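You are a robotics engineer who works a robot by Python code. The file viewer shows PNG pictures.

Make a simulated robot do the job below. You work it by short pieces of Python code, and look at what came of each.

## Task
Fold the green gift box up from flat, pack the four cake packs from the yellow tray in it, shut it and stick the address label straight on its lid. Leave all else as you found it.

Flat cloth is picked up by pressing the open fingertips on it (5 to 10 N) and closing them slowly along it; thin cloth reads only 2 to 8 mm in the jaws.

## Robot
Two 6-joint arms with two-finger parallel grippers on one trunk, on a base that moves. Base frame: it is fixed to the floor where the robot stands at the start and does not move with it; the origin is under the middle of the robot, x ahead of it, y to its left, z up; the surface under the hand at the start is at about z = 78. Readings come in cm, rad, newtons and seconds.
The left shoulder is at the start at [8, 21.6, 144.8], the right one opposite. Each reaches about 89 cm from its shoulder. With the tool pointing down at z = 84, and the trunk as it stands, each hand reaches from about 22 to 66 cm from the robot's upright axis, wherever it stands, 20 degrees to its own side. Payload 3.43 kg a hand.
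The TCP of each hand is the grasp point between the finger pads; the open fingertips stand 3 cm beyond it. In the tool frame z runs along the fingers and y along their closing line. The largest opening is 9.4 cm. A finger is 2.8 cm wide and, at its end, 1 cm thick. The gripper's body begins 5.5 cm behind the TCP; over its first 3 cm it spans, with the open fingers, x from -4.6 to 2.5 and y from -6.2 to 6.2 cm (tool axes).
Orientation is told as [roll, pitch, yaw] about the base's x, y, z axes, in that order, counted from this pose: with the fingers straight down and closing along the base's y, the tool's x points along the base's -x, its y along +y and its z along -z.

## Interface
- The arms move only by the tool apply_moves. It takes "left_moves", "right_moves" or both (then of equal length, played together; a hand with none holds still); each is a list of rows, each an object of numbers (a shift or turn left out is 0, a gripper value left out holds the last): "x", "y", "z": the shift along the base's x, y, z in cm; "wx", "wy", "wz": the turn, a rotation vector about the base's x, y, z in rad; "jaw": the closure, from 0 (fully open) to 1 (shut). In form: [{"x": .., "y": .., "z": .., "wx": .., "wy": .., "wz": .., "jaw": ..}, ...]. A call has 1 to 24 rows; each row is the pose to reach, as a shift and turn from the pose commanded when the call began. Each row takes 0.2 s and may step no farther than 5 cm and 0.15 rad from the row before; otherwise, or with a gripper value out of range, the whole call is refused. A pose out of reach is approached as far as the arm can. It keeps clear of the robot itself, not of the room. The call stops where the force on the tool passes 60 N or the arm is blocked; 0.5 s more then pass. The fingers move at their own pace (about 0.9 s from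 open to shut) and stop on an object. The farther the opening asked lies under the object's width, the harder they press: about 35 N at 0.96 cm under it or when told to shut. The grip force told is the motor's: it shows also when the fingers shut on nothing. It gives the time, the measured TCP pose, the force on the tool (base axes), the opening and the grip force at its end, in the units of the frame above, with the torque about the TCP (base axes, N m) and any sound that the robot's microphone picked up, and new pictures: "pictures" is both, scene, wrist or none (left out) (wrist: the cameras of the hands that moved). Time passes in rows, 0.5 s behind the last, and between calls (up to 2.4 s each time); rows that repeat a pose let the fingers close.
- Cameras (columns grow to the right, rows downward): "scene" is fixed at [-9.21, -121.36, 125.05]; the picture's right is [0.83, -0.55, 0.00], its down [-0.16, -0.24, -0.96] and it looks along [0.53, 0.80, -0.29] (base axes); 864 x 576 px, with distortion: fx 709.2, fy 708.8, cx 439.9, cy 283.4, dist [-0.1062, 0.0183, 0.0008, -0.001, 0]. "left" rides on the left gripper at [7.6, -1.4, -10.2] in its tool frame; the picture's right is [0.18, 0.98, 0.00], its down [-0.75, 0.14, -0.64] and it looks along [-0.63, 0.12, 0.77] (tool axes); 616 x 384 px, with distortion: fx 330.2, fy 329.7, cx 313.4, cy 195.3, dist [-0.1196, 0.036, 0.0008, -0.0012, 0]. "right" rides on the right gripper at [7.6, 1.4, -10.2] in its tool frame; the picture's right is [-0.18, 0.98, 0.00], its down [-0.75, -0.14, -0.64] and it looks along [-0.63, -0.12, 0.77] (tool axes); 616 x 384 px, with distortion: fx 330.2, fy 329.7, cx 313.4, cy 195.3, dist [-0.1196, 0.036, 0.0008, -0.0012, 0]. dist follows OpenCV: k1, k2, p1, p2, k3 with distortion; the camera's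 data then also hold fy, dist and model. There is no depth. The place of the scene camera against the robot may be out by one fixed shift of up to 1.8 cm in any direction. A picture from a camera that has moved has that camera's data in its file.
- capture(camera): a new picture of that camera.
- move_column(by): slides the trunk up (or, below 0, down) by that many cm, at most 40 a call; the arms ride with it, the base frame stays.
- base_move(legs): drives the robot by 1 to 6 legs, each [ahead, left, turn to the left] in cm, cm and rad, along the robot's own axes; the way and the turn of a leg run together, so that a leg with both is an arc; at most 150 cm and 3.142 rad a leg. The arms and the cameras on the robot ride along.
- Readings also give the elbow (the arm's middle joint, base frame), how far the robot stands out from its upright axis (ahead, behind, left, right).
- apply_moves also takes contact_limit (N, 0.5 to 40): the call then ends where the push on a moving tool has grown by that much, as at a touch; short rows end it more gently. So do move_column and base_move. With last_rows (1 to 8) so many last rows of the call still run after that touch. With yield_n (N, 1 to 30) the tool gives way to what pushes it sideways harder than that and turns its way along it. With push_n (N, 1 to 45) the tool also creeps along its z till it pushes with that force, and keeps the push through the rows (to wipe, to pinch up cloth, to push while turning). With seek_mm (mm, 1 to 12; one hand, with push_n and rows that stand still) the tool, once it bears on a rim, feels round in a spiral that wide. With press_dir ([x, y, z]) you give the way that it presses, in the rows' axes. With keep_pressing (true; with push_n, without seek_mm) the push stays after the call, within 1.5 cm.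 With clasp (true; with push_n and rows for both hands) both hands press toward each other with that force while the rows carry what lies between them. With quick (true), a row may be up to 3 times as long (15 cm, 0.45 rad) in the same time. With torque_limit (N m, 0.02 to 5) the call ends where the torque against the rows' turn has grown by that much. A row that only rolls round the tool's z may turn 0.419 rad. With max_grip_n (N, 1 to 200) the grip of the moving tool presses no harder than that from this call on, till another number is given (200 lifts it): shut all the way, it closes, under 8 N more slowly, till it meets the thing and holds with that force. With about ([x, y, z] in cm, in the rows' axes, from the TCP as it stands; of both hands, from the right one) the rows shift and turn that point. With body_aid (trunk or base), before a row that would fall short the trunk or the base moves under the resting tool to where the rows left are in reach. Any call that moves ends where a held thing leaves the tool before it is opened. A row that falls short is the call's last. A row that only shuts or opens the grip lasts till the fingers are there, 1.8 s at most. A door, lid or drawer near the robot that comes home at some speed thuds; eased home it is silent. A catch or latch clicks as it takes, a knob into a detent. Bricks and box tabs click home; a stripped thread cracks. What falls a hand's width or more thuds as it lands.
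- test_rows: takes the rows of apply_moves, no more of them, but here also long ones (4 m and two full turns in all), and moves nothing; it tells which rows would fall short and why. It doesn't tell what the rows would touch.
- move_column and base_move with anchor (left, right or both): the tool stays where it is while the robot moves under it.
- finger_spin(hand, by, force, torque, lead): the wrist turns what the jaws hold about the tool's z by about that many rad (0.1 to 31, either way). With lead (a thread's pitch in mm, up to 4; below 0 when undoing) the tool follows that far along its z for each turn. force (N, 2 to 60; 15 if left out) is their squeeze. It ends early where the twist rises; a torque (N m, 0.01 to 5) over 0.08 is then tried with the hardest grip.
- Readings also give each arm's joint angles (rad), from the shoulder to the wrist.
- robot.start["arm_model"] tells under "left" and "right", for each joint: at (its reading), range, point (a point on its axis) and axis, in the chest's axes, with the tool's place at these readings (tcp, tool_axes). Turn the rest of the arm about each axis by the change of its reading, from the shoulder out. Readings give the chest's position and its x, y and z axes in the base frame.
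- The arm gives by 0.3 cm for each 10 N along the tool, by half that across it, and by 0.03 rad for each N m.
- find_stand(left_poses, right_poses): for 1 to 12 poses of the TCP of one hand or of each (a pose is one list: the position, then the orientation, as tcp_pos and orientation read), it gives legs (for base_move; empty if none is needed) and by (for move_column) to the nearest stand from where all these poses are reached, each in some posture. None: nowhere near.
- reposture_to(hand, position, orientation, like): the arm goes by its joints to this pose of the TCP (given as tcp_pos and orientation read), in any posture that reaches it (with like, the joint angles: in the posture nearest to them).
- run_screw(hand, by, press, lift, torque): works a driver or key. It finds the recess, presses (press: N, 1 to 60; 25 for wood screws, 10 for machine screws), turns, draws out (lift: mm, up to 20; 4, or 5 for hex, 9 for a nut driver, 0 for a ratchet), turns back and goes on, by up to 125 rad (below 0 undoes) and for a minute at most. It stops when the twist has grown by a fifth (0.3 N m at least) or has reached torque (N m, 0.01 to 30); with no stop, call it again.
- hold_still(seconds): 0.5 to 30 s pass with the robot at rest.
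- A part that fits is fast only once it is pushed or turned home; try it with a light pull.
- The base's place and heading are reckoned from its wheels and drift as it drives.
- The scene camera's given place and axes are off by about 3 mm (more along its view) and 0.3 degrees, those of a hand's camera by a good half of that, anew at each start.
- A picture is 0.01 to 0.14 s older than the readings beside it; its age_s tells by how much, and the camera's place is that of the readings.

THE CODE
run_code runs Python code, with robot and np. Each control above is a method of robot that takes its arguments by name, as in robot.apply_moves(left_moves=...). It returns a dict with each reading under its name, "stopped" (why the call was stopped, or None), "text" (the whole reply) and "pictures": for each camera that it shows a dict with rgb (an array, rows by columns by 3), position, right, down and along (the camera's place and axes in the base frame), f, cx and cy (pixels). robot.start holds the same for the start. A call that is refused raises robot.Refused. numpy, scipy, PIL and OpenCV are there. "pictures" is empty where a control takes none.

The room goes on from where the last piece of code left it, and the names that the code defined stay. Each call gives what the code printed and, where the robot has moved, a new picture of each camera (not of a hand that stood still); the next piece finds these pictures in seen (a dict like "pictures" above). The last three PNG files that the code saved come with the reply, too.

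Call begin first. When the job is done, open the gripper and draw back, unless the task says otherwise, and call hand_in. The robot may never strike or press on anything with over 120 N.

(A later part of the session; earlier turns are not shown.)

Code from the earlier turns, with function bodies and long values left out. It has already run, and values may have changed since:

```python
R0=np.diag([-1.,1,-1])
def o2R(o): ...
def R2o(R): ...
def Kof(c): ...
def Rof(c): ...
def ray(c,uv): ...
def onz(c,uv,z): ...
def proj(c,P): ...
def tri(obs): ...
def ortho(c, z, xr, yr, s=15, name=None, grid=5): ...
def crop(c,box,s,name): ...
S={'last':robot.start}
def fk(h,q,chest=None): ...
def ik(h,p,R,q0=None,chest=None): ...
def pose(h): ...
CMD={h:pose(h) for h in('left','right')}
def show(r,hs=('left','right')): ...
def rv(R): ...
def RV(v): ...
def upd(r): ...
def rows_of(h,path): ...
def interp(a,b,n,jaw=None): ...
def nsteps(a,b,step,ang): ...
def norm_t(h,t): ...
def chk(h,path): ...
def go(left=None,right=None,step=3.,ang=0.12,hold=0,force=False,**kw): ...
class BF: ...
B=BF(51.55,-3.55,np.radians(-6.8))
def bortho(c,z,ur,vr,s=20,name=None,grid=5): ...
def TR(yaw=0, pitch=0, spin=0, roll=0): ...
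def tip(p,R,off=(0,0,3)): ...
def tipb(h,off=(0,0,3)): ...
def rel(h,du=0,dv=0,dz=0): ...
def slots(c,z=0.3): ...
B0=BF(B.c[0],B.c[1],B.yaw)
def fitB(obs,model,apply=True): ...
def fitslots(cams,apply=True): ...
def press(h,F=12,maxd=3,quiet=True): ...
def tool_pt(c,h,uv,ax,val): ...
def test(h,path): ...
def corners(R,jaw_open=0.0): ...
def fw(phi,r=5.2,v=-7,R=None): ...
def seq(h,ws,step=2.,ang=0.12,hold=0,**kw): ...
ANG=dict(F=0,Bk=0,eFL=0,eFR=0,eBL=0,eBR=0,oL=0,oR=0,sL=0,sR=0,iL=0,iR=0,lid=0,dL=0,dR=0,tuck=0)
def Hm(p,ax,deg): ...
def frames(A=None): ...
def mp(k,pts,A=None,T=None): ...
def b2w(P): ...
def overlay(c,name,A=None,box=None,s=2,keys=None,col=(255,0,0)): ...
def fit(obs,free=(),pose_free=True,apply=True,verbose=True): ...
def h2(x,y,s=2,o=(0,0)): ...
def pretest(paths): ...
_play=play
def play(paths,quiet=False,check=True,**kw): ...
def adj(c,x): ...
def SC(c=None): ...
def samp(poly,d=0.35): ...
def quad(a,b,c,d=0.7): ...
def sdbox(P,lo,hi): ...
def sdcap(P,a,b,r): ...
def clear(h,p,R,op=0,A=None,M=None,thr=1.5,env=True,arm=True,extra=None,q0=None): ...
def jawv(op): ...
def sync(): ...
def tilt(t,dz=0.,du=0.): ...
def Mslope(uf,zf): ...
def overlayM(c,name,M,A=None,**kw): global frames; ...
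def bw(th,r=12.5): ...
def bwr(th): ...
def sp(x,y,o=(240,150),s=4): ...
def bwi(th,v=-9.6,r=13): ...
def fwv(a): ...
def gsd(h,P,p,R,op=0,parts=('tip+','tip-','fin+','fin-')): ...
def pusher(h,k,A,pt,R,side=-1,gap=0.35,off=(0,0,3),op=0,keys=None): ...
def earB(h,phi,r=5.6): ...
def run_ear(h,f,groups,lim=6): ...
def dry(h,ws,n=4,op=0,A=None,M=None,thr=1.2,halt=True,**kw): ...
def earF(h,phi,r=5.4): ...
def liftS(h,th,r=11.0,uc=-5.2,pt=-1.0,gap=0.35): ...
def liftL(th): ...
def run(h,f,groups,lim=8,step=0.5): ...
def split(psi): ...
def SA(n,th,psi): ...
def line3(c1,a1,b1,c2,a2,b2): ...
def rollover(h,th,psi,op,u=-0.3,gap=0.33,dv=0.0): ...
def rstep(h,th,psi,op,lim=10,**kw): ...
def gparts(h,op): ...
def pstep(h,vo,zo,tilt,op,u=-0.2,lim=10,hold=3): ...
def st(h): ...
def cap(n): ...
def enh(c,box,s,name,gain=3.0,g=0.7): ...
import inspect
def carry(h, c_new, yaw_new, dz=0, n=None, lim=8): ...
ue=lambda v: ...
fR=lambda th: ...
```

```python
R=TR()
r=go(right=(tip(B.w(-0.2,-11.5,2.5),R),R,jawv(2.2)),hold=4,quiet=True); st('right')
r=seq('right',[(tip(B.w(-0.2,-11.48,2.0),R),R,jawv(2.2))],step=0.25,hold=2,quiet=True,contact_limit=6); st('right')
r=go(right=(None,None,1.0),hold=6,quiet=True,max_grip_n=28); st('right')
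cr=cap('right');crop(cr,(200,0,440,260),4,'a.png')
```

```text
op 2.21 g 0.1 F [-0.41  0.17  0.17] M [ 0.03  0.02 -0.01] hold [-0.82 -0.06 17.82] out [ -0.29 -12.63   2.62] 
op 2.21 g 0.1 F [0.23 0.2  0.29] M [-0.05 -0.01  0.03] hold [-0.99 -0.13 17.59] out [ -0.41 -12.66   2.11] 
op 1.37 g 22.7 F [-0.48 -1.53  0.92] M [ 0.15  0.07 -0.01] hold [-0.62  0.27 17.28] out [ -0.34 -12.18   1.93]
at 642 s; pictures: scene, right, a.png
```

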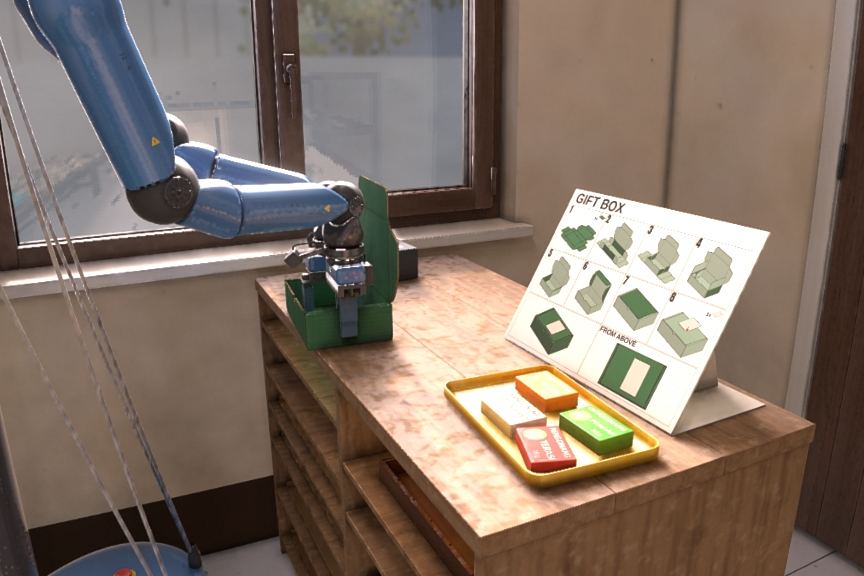

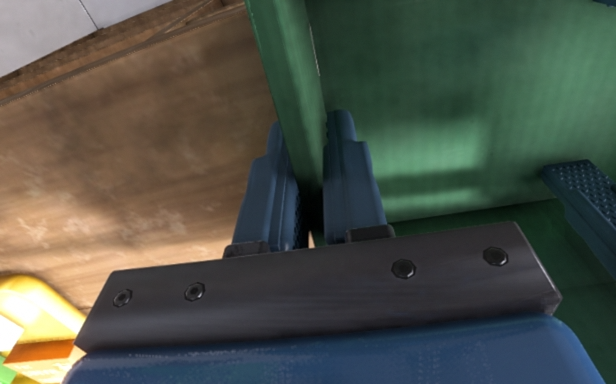

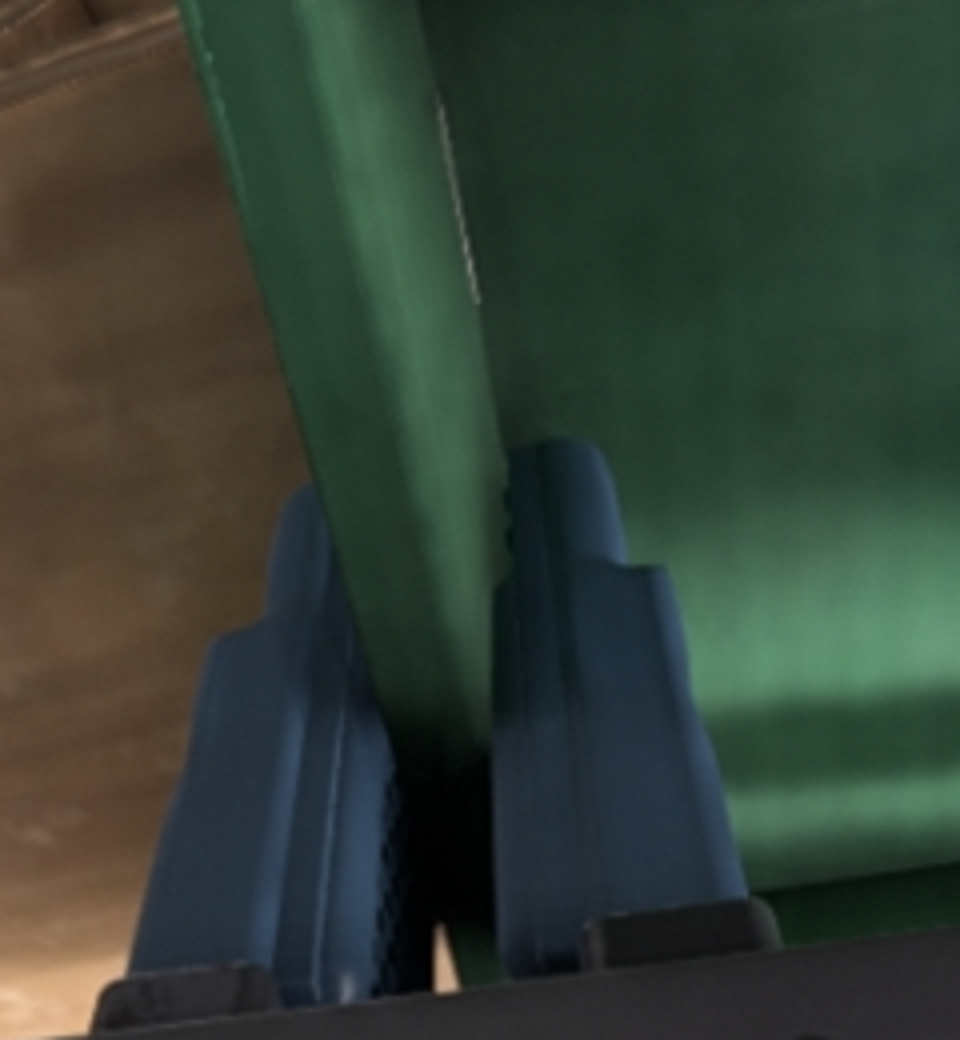

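```python
r=go(right=(None,None,1.0),hold=4,quiet=True,max_grip_n=28); st('right')
r=go(right=(rel('right',dz=0.2),None,1.0),hold=4,quiet=True); st('right')
r=go(right=(None,None,jawv(2.4)),hold=4,quiet=True); st('right')
r=seq('right',[(tip(B.w(-0.1,-11.52,4.7),R),R,jawv(2.4))],step=0.6,hold=2,quiet=True,contact_limit=6); st('right')
r=go(right=(None,None,1.0),hold=8,quiet=True,max_grip_n=28); st('right')
cr=cap('right');crop(cr,(200,0,440,260),4,'a.png')
```

```text
op 1.36 g 22.5 F [-0.93 -2.69  1.41] M [0.12 0.05 0.02] hold [-0.76  0.33 16.96] out [ -0.34 -12.17   1.93] 
op 1.36 g 22.4 F [-0.16 -1.54 -4.1 ] M [ 0.15 -0.05  0.06] hold [-1.39  0.   17.94] out [ -0.34 -12.17   1.93] 
op 2.39 g 0.4 F [-0.47  0.07 -0.01] M [ 0.01 -0.02  0.02] hold [-0.93 -0.13 17.47] out [ -0.3  -12.71   1.89] 
op 2.39 g 0.1 F [-0.17  0.31  0.01] M [-0.   -0.04 -0.01] hold [-0.82 -0.04 17.4 ] out [ -0.21 -12.68   4.76] 
op 0.93 g 24.2 F [-0.64 -1.2   1.2 ] M [ 0.14 -0.07  0.08] hold [-0.39  0.34 17.07] out [ -0.19 -11.93   4.89]
at 651 s; pictures: scene, right, a.png
```

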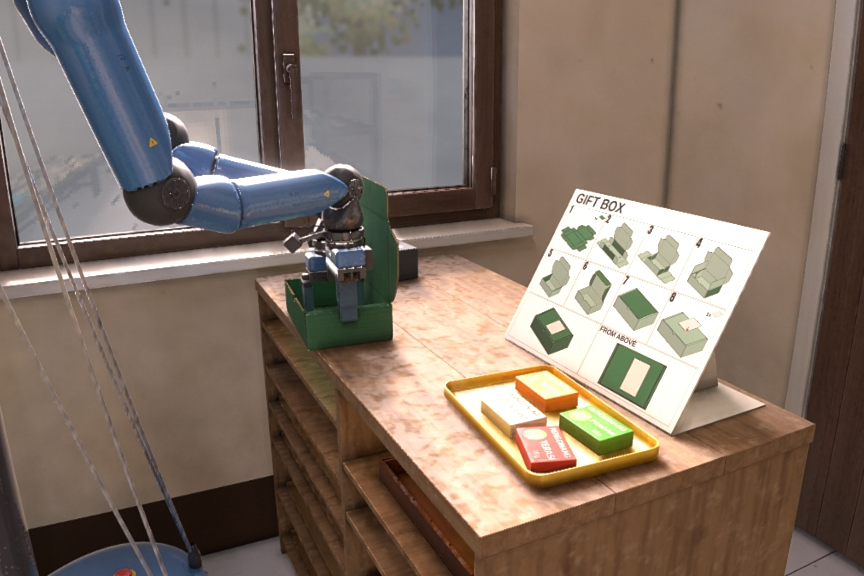

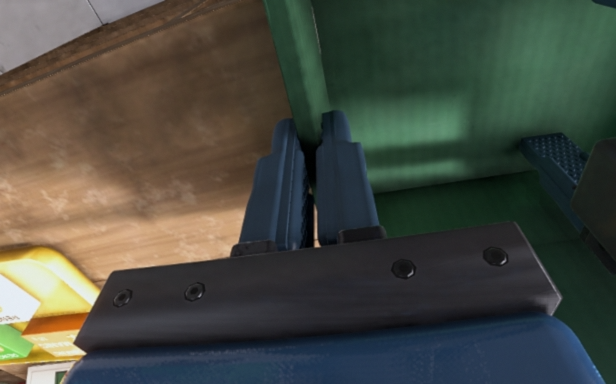

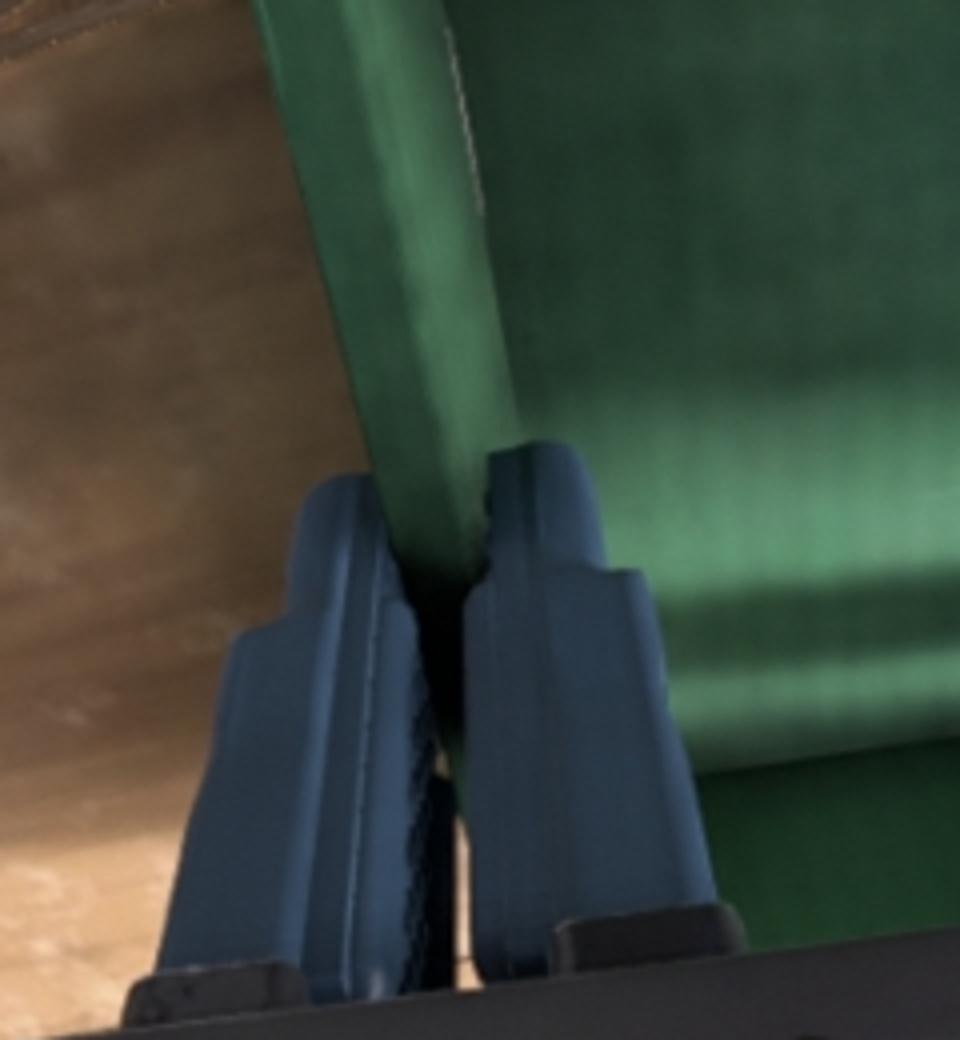

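```python
r=go(right=(None,None,1.0),hold=2,quiet=True,max_grip_n=16); st('right')
for i in range(7):
    r=go(right=(rel('right',dz=-0.17),None,1.0),hold=2,quiet=True); st('right')
    if 'click' in r['text'] or r['right_contact_force'][2]>21: break
```

```text
op 0.86 g 14.6 F [-1.66 -2.24  1.29] M [-0.07 -0.13  0.02] hold [-0.33  0.49 16.6 ] out [ -0.19 -11.95   4.88] 
op 0.86 g 14.4 F [-2.42 -2.12  6.46] M [-0.11 -0.15  0.05] hold [ 0.85  0.69 15.68] out [ -0.2  -11.95   4.88] 
op 0.86 g 14.6 F [-2.81 -2.65  8.02] M [-0.12 -0.08  0.02] hold [ 1.82  0.48 15.87] out [ -0.19 -11.94   4.88] 
op 0.9 g 15.0 F [-3.7  -3.03 12.05] M [-0.15  0.03  0.02] hold [ 2.46  0.44 15.18] out [ -0.15 -11.93   4.79] 
  >> heard: click, click
op 0.89 g 15.7 F [-4.17 -3.89 15.87] M [-0.12  0.03  0.05] hold [ 3.97  0.43 14.57] out [ -0.1  -12.03   4.69]
at 654 s; pictures: scene
```

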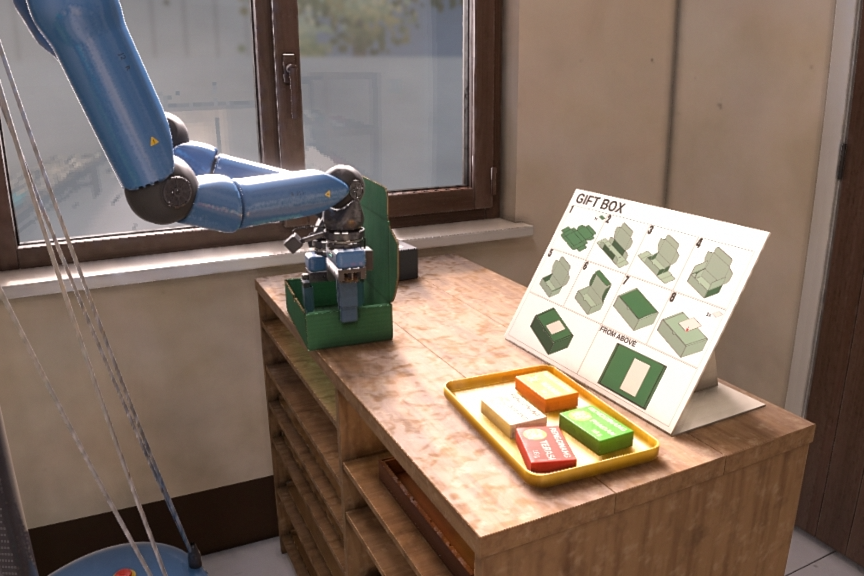

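```python
ANG.update({'oR':90,'sR':90,'iR':90,'oL':90,'F':90,'Bk':90,'eFL':90,'eFR':90,'eBL':90,'eBR':90})
r=go(right=(rel('right',dz=0.58),None,1.0),hold=2,quiet=True); st('right')
r=seq('left',[(rel('left',dz=1.5),)],step=0.5,quiet=True,hold=1); st('left')
R=TR(spin=-np.pi/2)
r=seq('left',[(tip(B.w(-0.5,2.8,5),R),R),(tip(B.w(-2.5,4,10),R),R)],step=1.5,quiet=True,hold=1,contact_limit=5); st('left'); st('right')
print(clear('left',*CMD['left'],8.6,thr=3))
r=carry('right',B0.w(-4.3,0.2,0)[:2],B0.yaw)
cl=cap('left');overlay(cl,'a.png');cs=SC();overlay(cs,'b.png',box=(240,160,480,400),s=4)
```

```text
op 0.89 g 14.9 F [ 0.73 -2.16  0.79] M [-0.1  -0.02  0.04] hold [-1.53  0.08 17.2 ] out [ -0.1  -12.03   4.69] 
op 8.63 g 0.0 F [-0.03 -0.73  0.5 ] M [ 0.01 -0.02 -0.02] hold [-0.73 -0.38  1.8 ] out [4.21 2.76 0.94] 
op 8.63 g 0.2 F [0.27 0.17 0.3 ] M [0.   0.   0.01] hold [-0.54 -0.33  3.1 ] out [1.8  4.15 9.97] 
op 0.89 g 15.2 F [-0.54 -0.33  3.1 ] M [-0.02 -0.16  0.02] hold [0.27 0.17 0.3 ] out [ -0.11 -11.89   4.84] 
{}
op 0.89 g 15.3 F [-0.33 -0.8   0.4 ] M [ 0.   -0.1   0.03] hold [ 0.44 -0.1  -0.1 ] out [  1.32 -11.83   4.62] STOP
at 662 s; pictures: scene, right, left, a.png, b.png
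```

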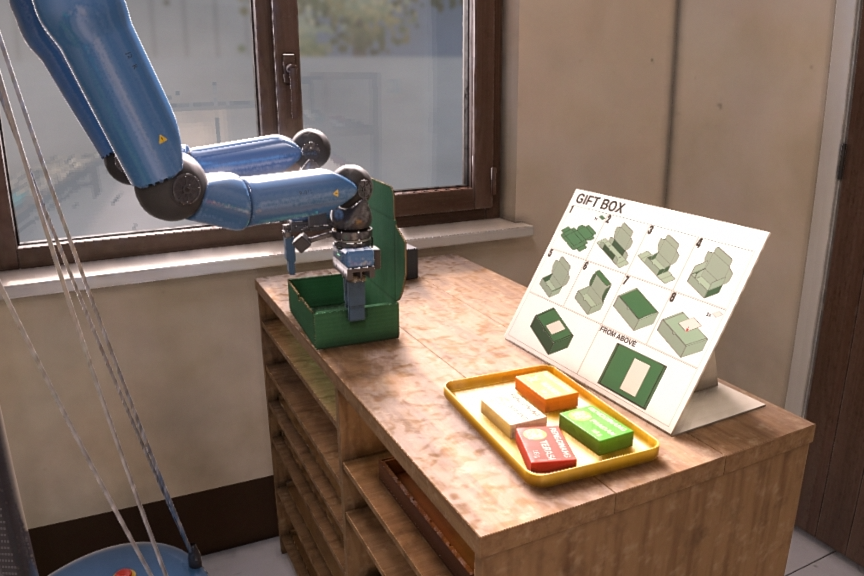

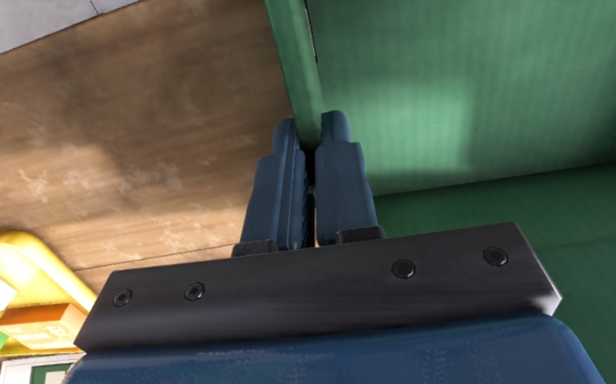

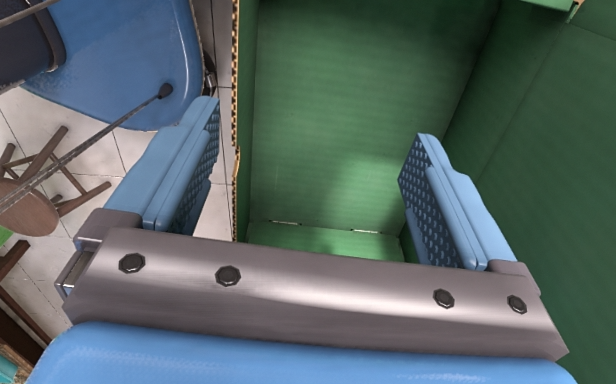

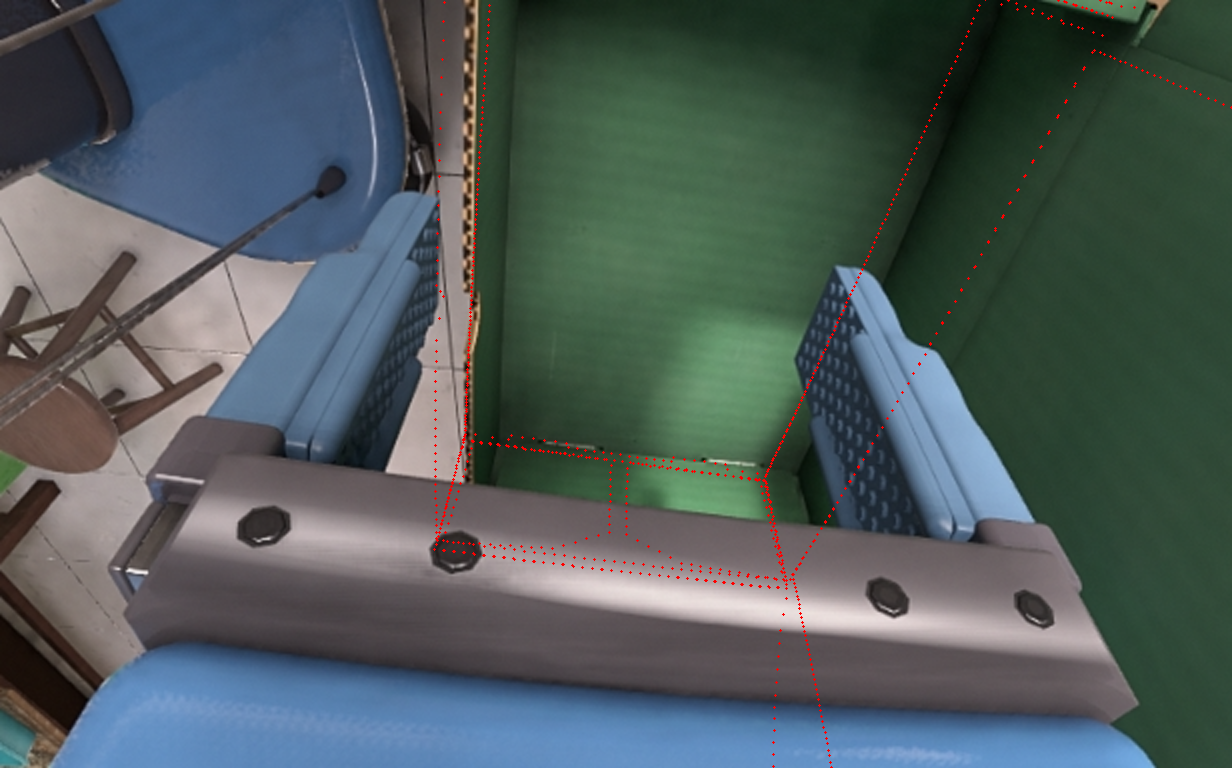

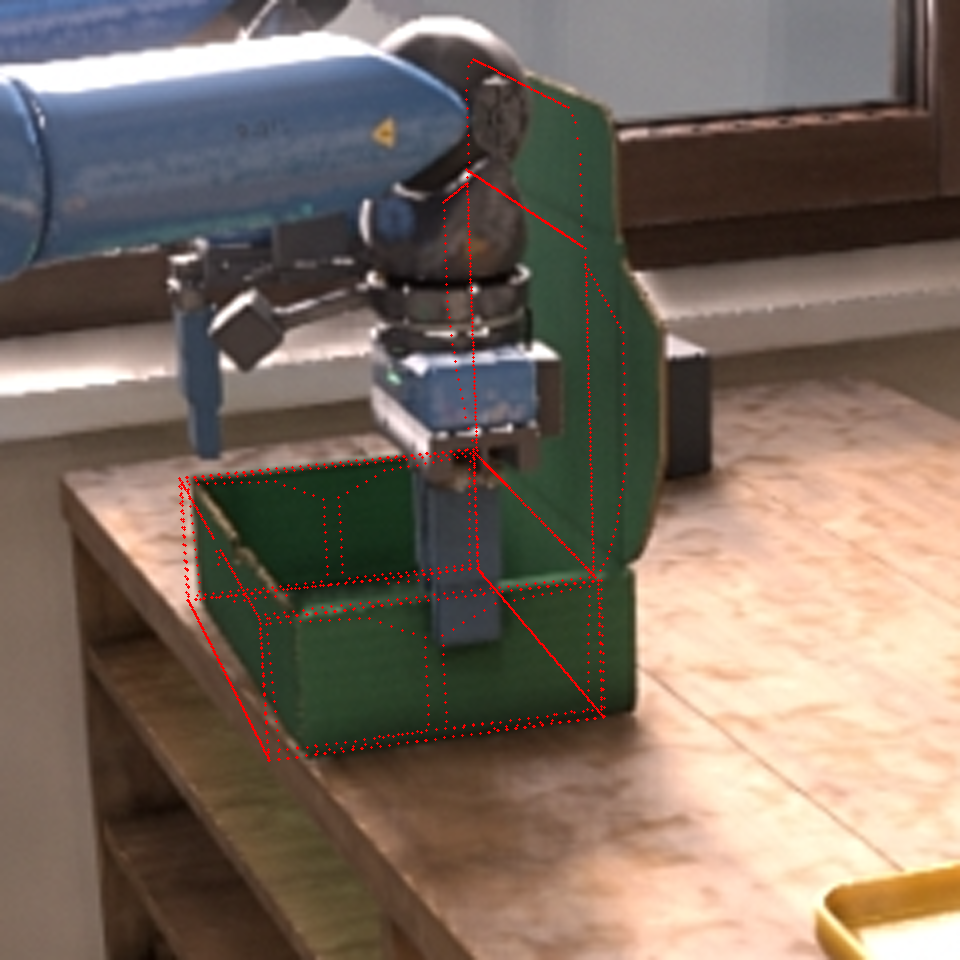

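```python
print(r['stopped'])
p,R=pose('right'); Rb=B.R.T@R@R0.T; dy=np.arctan2(Rb[1,0],Rb[0,0]); print(np.degrees(dy),tipb('right'))
yaw=B.yaw+dy; c=(p+R@[0,0,3])-RV([0,0,yaw])@np.array([-0.11,-11.45,0]); B.set(c[0],c[1],yaw)
sync()
r=go(right=(rel('right',dz=0.2),None,1.0),hold=1,quiet=True); st('right')
r=carry('right',B0.w(-4.3,0.2,0)[:2],B0.yaw,dz=0.0)
print(r['stopped'])
cl=cap('left');overlay(cl,'a.png');cs=SC();overlay(cs,'b.png',box=(240,160,480,400),s=4)
```

```text
stopped in row 3 (right hand): the force on the tool changed by as much as was asked; the commanded pose now lies on the row's line, as far along as the tool got
2.286817015142114 [  1.3  -11.39   4.62]
op 0.89 g 15.1 F [1.1  0.62 0.8 ] M [ 0.01  0.06 -0.04] hold [-0.05  0.8   0.  ] out [ -0.47 -11.82   4.72] 
op 0.89 g 14.8 F [-0.4   0.23 -0.4 ] M [0.02 0.08 0.02] hold [ 0.54  0.08 -0.37] out [ -0.3  -11.85   4.84] 
None
at 664 s; pictures: scene, right, a.png, b.png
```

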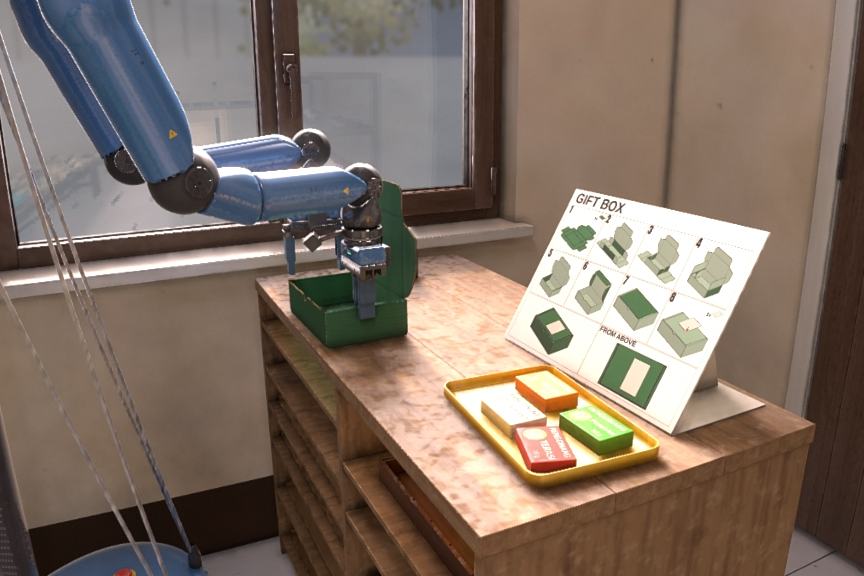

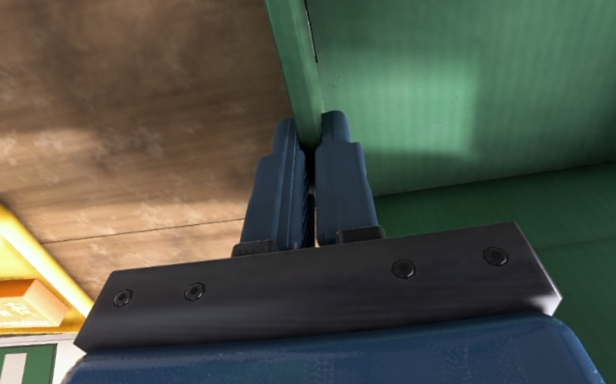

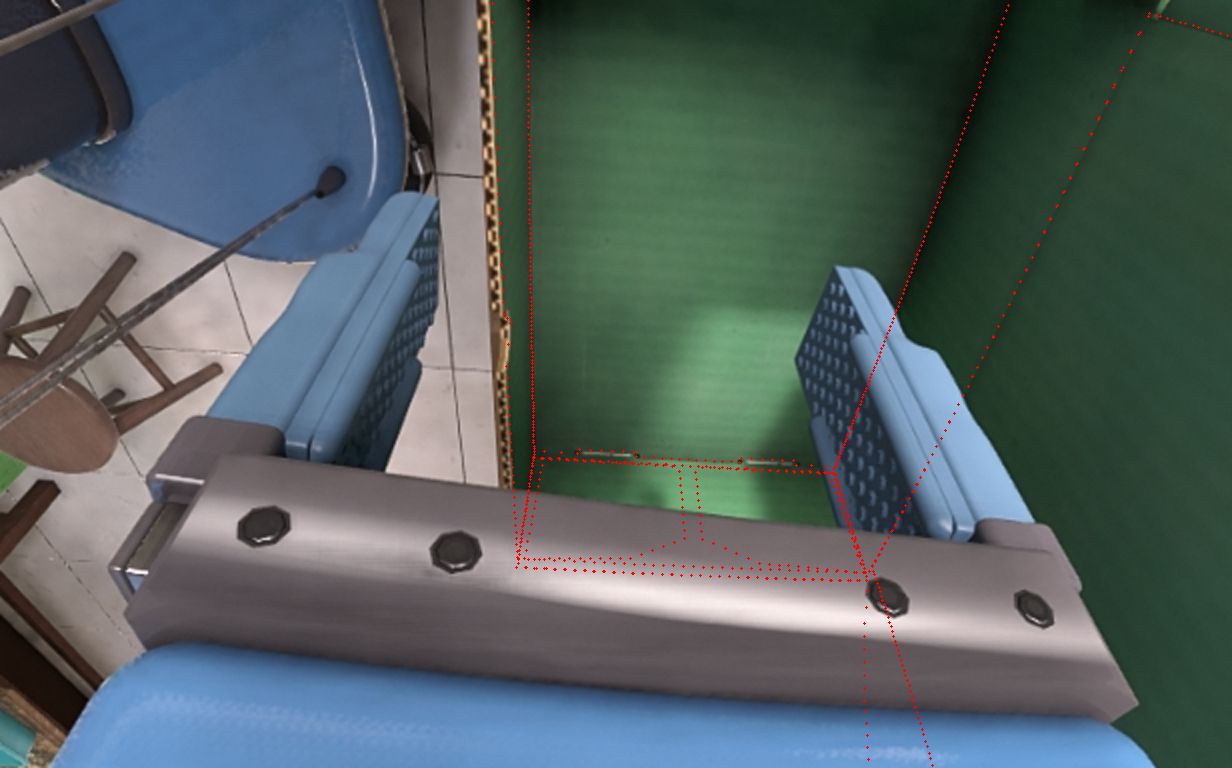

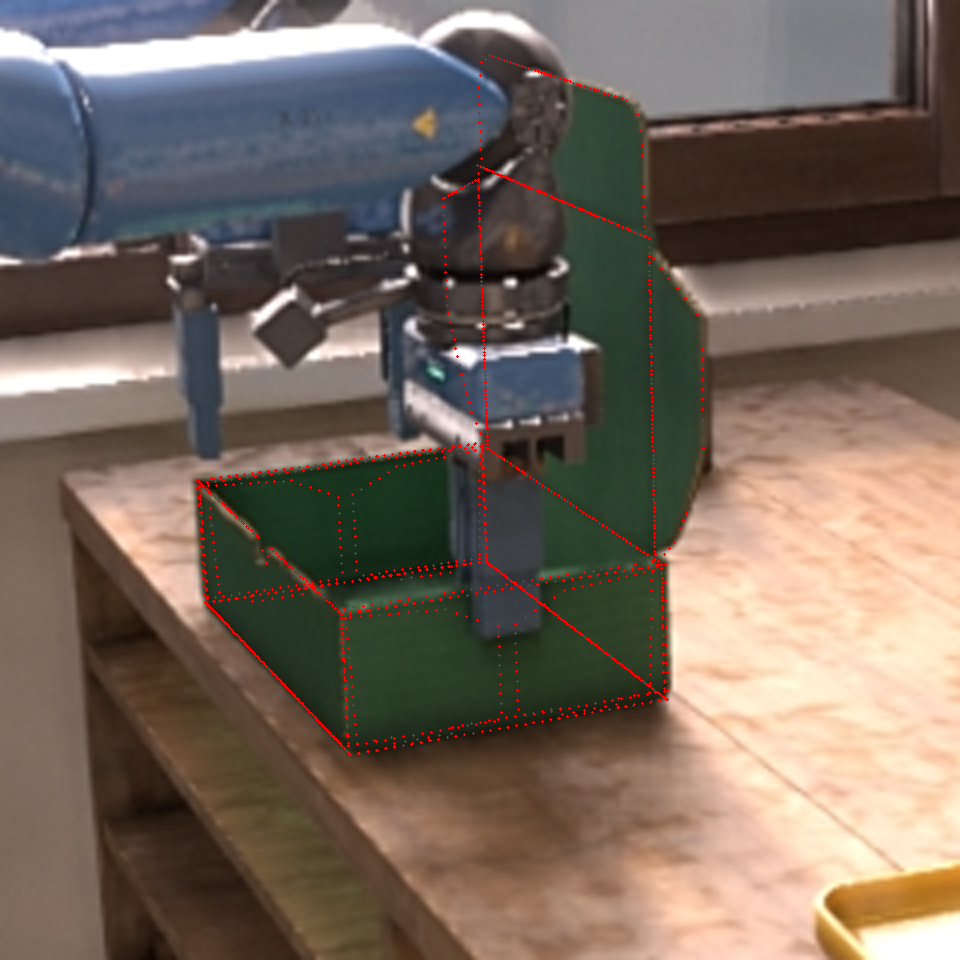

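```python
r=go(right=(rel('right',dz=-0.1),None,jawv(3.4)),hold=4,quiet=True); st('right')
seq('right',[(rel('right',dz=5.5),)],quiet=True,hold=1,contact_limit=5)
R=TR(pitch=-0.1); RL=TR(spin=-np.pi/2)
go(right=(tip(B.w(-9,-22,11),R),R,1.0),left=(tip(B.w(-9,5,10.5),RL),RL),quiet=True,hold=1)
r=upd(robot.base_move(legs=[[6.5,1.5,0]])); r=upd(robot.hold_still(seconds=0.7)); sync(); print(r['robot x, y, heading'],r['chest position'],tipb('left'),tipb('right'))
seq('left',[(tip(B.w(-0.5,0,9),RL),RL)],step=1.5,quiet=True,hold=3,contact_limit=5); st('left')
cl=cap('left');overlay(cl,'a.png');cr=cap('right');overlay(cr,'b.png');cs=SC();overlay(cs,'c.png',box=(240,160,480,400),s=4)
```

```text
op 3.4 g 0.1 F [-0.05  0.33  0.01] M [ 0.    0.   -0.02] hold [-0.12 -0.03  0.18] out [ -0.33 -13.13   4.66] 
[-1.19, -0.1, 0.003] [-0.61, -0.53, 144.41] [-2.92  7.2  10.5 ] [ -3.1  -19.94  10.75]
op 8.63 g 0.0 F [-0.11 -0.19  0.2 ] M [-0.04 -0.02  0.03] hold [ 0.2  -0.27 -0.2 ] out [ 3.9  -0.08  8.95]
at 676 s; pictures: scene, right, left, a.png, b.png, c.png
```

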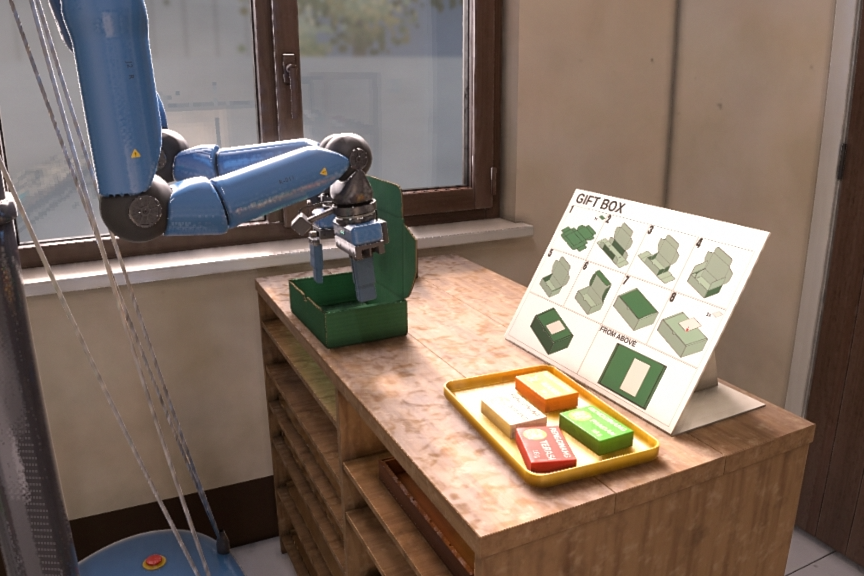

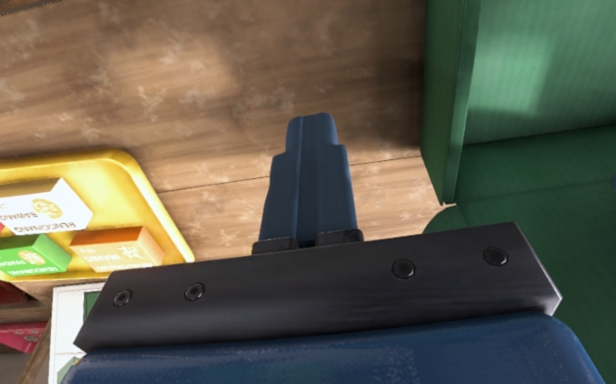

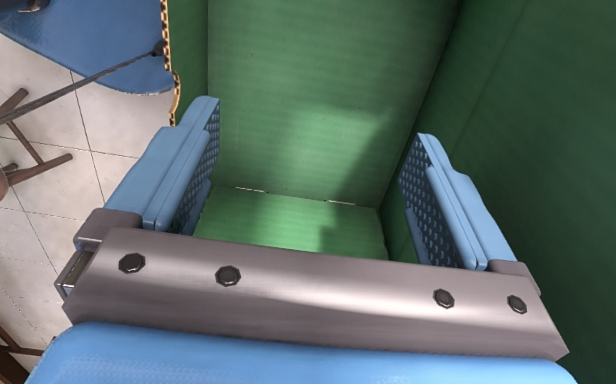

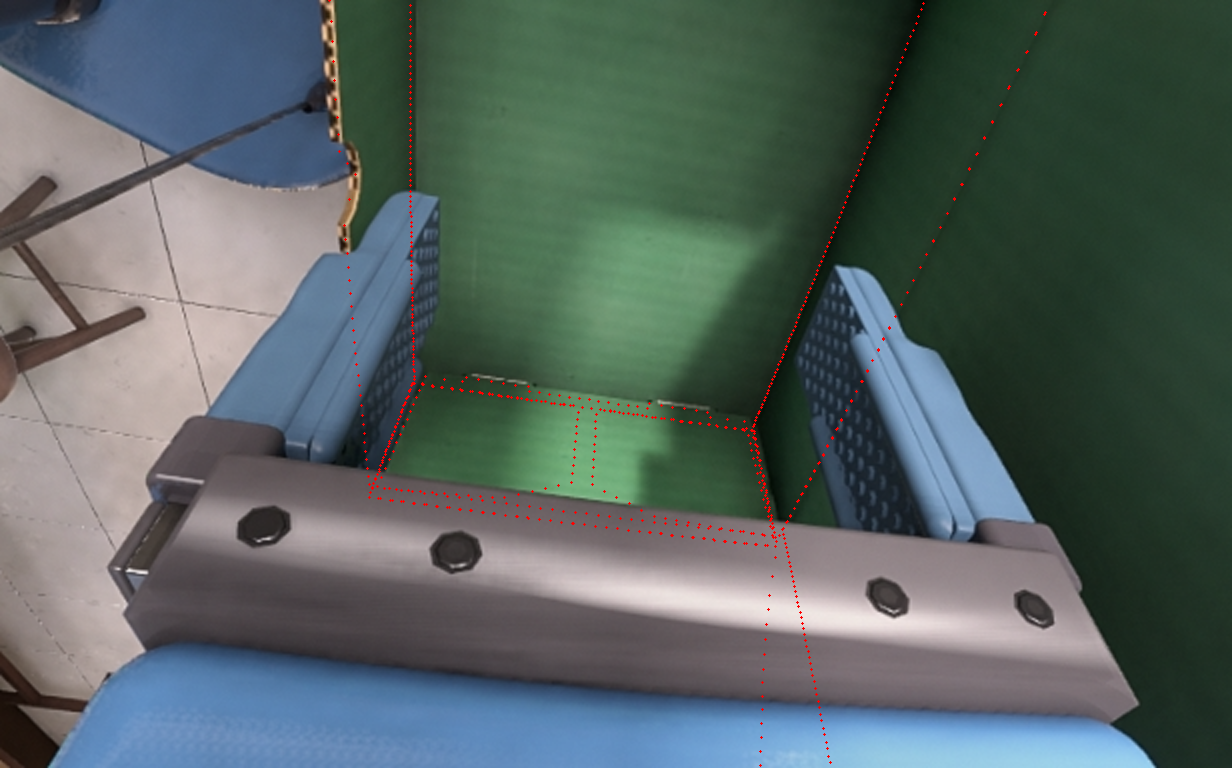

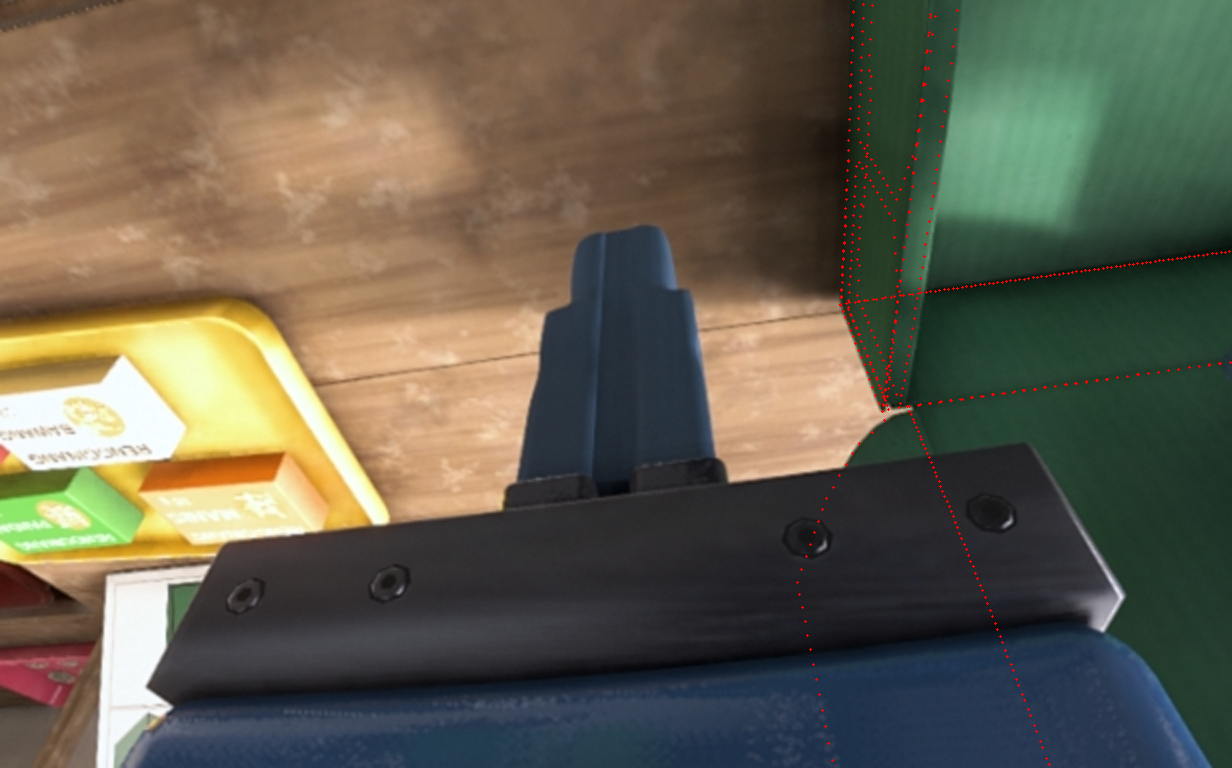

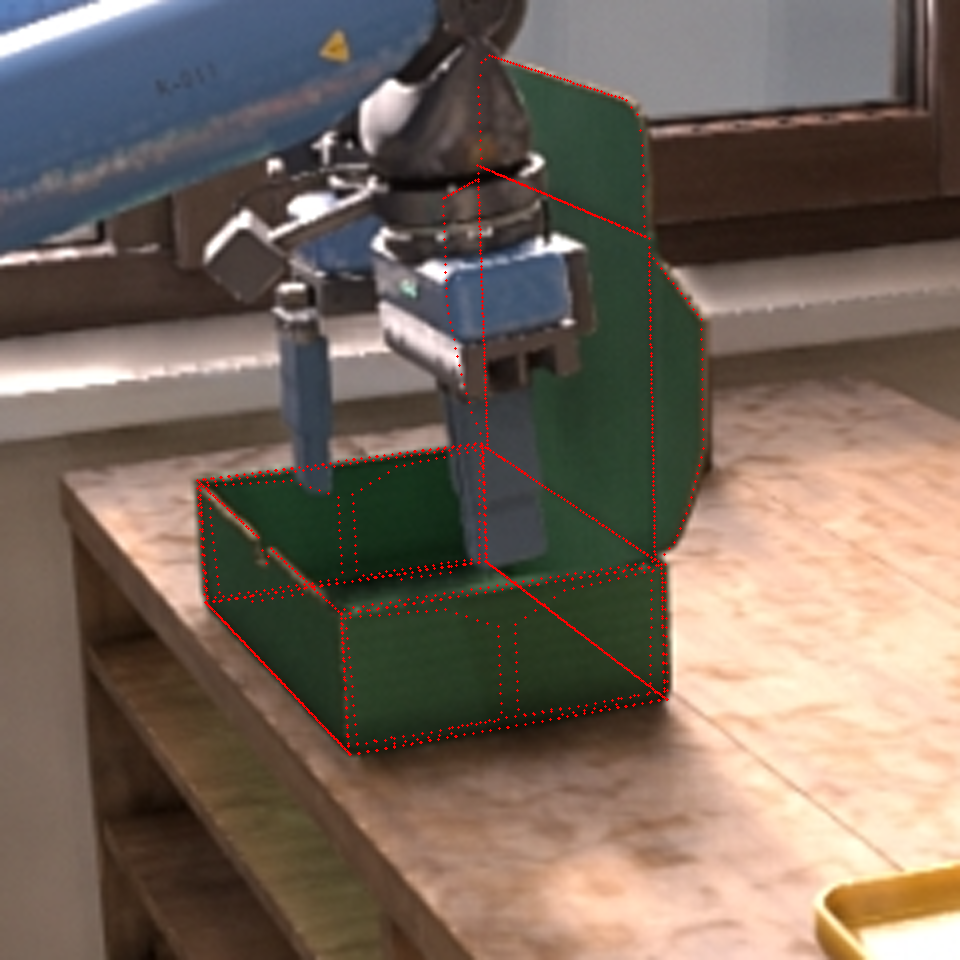

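```python
seq('left',[(tip(B.w(0.9,-1,8.5),RL),RL)],step=1.0,quiet=True,hold=1,contact_limit=5)
r=upd(robot.move_column(by=-6.5,contact_limit=5)); r=upd(robot.hold_still(seconds=0.5)); sync(); print(r['chest position'],tipb('left'),tipb('right'))
seq('left',[(tip(B.w(0.9,-1,1.0),RL),RL)],step=0.6,quiet=True,hold=1,contact_limit=4); st('left')
press('left',34)
def dustP(h,a,s=6.0,w=4.5,gap=0.1,lid=0):
    sg=1 if h=='left' else -1; k='dL' if sg>0 else 'dR'
    yaw=-sg*-1*0  # placeholder
    R=TR(yaw=sg*np.interp(a,[0,60,130],[0.25,0.2,0.35]),roll=-sg*np.radians(58))
    ox=np.interp(a,[60,85],[1.35,-1.35])
    return pusher(h,k,{k:max(a,0),'lid':lid},(14.15+s,sg*(10.85+np.interp(a,[60,85],[w,4.3]))),R,off=(ox,-sg*1.0,3),gap=gap+max(-a,0)*0.1)
lp=CMD['left']
HL=np.concatenate([ (np.array(np.meshgrid(*[np.linspace(a,b,6) for a,b in zip(lo,hi)])).reshape(3,-1).T)@lp[1].T+lp[0] for lo,hi in gparts('left',8.6).values()])
q=None
for a in (-10,0,20,45,60,75,90,105,120,130,135):
    p,R=dustP('right',a); q,e=ik('right',p,R,q)
    print(a,B.b(p+R@[0,0,3]).round(1),R[:,2].round(2),q.round(2),clear('right',p,R,0,{'dR':max(a,0)},thr=1.5,q0=q,extra={'hold':HL}))
```

```text
[-0.42, -0.56, 138.11] [ 1.08 -1.03  1.89] [ -3.06 -19.88   4.29]
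op 8.63 g 0.1 F [0.24 0.53 0.3 ] M [ 0.01 -0.02  0.02] hold [ 0.32 -0.16 -0.3 ] out [ 5.15 -0.92  1.1 ] 
touch left [ 0.81 -1.05  0.22]
!! short left [-0.01  0.    1.21] [ 0. -0.  0.]
F [-1.7, 4.9, 23.7]
-10 [ 10.2 -16.2  11.7] [ 0.31  0.79 -0.53] [ 0.39  0.25  0.    1.38  1.01 -1.62  0.04] {'dR': (1.1, 'tip+')}
0 [  9.2 -16.2  11.7] [ 0.31  0.79 -0.53] [ 0.39  0.22  0.    1.42  1.01 -1.63  0.05] {'dR': (0.1, 'tip+')}
20 [  7.4 -15.9  11.7] [ 0.29  0.8  -0.53] [ 0.4   0.18  0.    1.48  1.02 -1.66  0.05] {'dR': (0.1, 'tip+')}
45 [  5.7 -14.8  11.7] [ 0.28  0.8  -0.53] [ 0.38  0.14  0.    1.53  1.02 -1.67  0.06] {'dR': (0.11, 'tip+')}
60 [  5.  -13.9  11.7] [ 0.27  0.81 -0.53] [ 0.37  0.12  0.    1.56  1.02 -1.67  0.07] {'dR': (0.11, 'tip+')}
75 [  3.2 -13.   11.7] [ 0.29  0.8  -0.53] [ 0.35  0.04  0.    1.65  1.02 -1.64  0.1 ] {'dR': (0.1, 'tip+')}
90 [  1.9 -11.3  11.7] [ 0.32  0.79 -0.53] [ 0.32 -0.02  0.    1.71  1.01 -1.58  0.14] {'dR': (0.11, 'tip+')}
105 [  2.  -10.   11.7] [ 0.34  0.78 -0.53] [ 0.28 -0.04  0.    1.74  1.   -1.52  0.19] {'dR': (0.1, 'tip+')}
120 [ 2.5 -8.8 11.7] [ 0.37  0.76 -0.53] [ 0.24 -0.05  0.    1.75  0.99 -1.46  0.23] {'dR': (0.11, 'tip+')}
130 [ 2.9 -8.1 11.7] [ 0.38  0.76 -0.53] [ 0.21 -0.05  0.    1.75  0.98 -1.43  0.25] {'dR': (0.1, 'tip+'), 'hold': (1.48, 'tip+')}
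135 [ 3.2 -7.8 11.7] [ 0.38  0.76 -0.53] [ 0.2  -0.04  0.    1.74  0.98 -1.42  0.25] {'dR': (0.1, 'tip+'), 'hold': (1.19, 'tip+')}
at 686 s; pictures: scene, right, left
```

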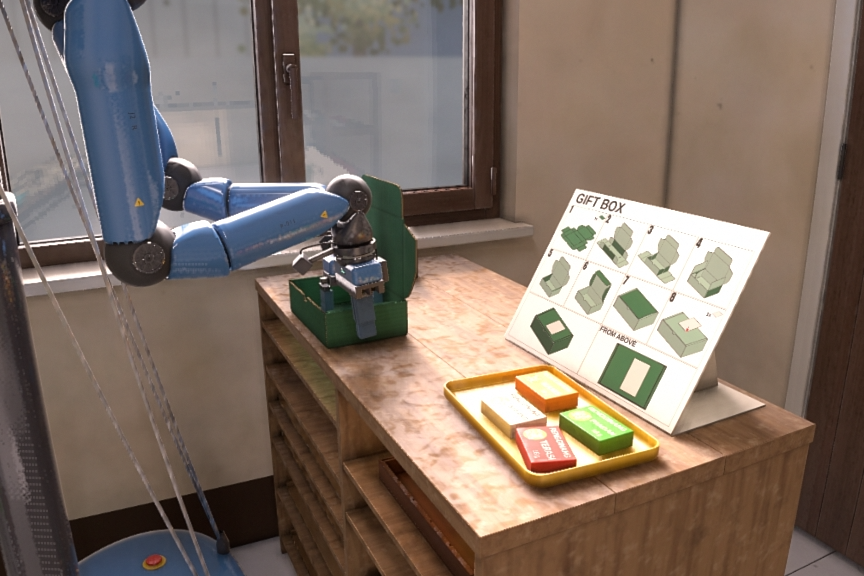

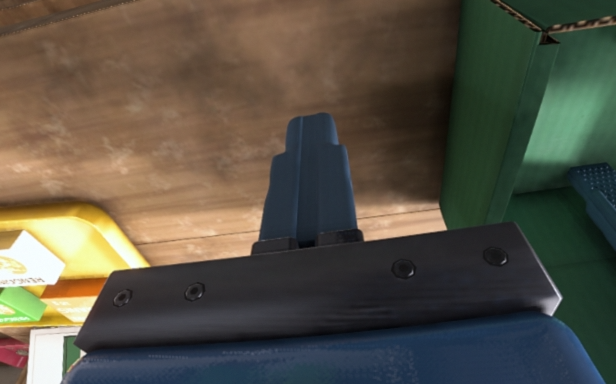

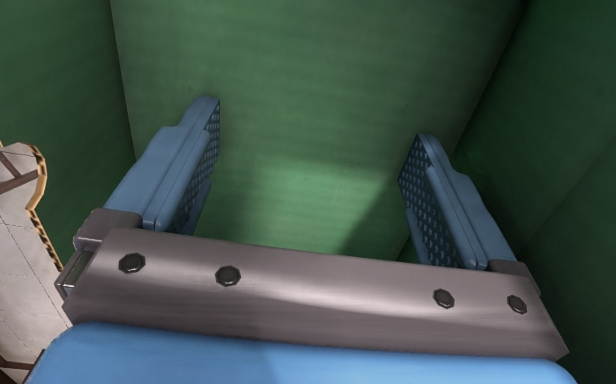

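```python
CMD['left']=(CMD['left'][0]-[0,0,1.21],CMD['left'][1])
src=inspect.getsource(_play).replace('def play(','def _play(').replace('>1.2 or','>1.7 or'); exec(src)
def play(paths,quiet=False,check=True,**kw):
    if check: pretest(paths)
    r=_play(paths,quiet=quiet,**kw)
    if quiet:
        known=('time_s','left_','right_','trunk travel','robot x','stands out','chest ','left joints allow','right joints allow')
        for l in r['text'].split('\n'):
            if l.strip() and not l.startswith(known): print('  >>',l[:160])
    if not r['stopped'] and not kw.get('push_n') and not kw.get('yield_n'):
        for h in paths:
            if np.linalg.norm(pose(h)[0]-paths[h][-1][0])>1.7: raise RuntimeError('fell short')
    return r
fD=lambda a: dustP('right',a)
p,R=fD(-10)
Ru=TR(pitch=-0.1)
ws=[(tip(B.w(0,-24,8),Ru),Ru),(p+B.R@[-3,-7,0],R),(p+B.R@[0.5,-5,0],R),(p,R)]
dry('right',ws,n=5,extra={'hold':HL})
seq('right',ws,step=1.8,quiet=True,hold=1,contact_limit=6); st('right')
ok=run('right',fD,[[-3,0,4],[8,14],[20,30]],lim=10,step=0.35)
cr=cap('right');overlay(cr,'a.png',{'dR':30},keys=['dR','lid','Bk','oR']);cs=SC();overlay(cs,'c.png',{'dR':30},box=(240,160,480,400),s=4)
```

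```text
[ 10.22 -16.2   11.73] {'dR': (1.1, 'tip+')}
op 0.0 g 26.5 F [-0.32  0.16  0.9 ] M [-0.01 -0.01 -0.01] hold [-1.44  4.46 22.  ] out [ 10.16 -16.21  11.78] 
[-3, 0, 4] [-0.4, 0.7, 1.0] [-0.3, 4.4, 21.6] [  8.83 -16.14  11.7 ] None
[8, 14] [0.4, -1.7, 0.1] [0.2, 5.4, 23.2] [  7.93 -16.02  11.7 ] None
[20, 30] [0.0, -4.8, -2.7] [-1.2, 5.3, 22.9] [  6.54 -15.68  11.72] None
at 701 s; pictures: scene, right, a.png, c.png
```

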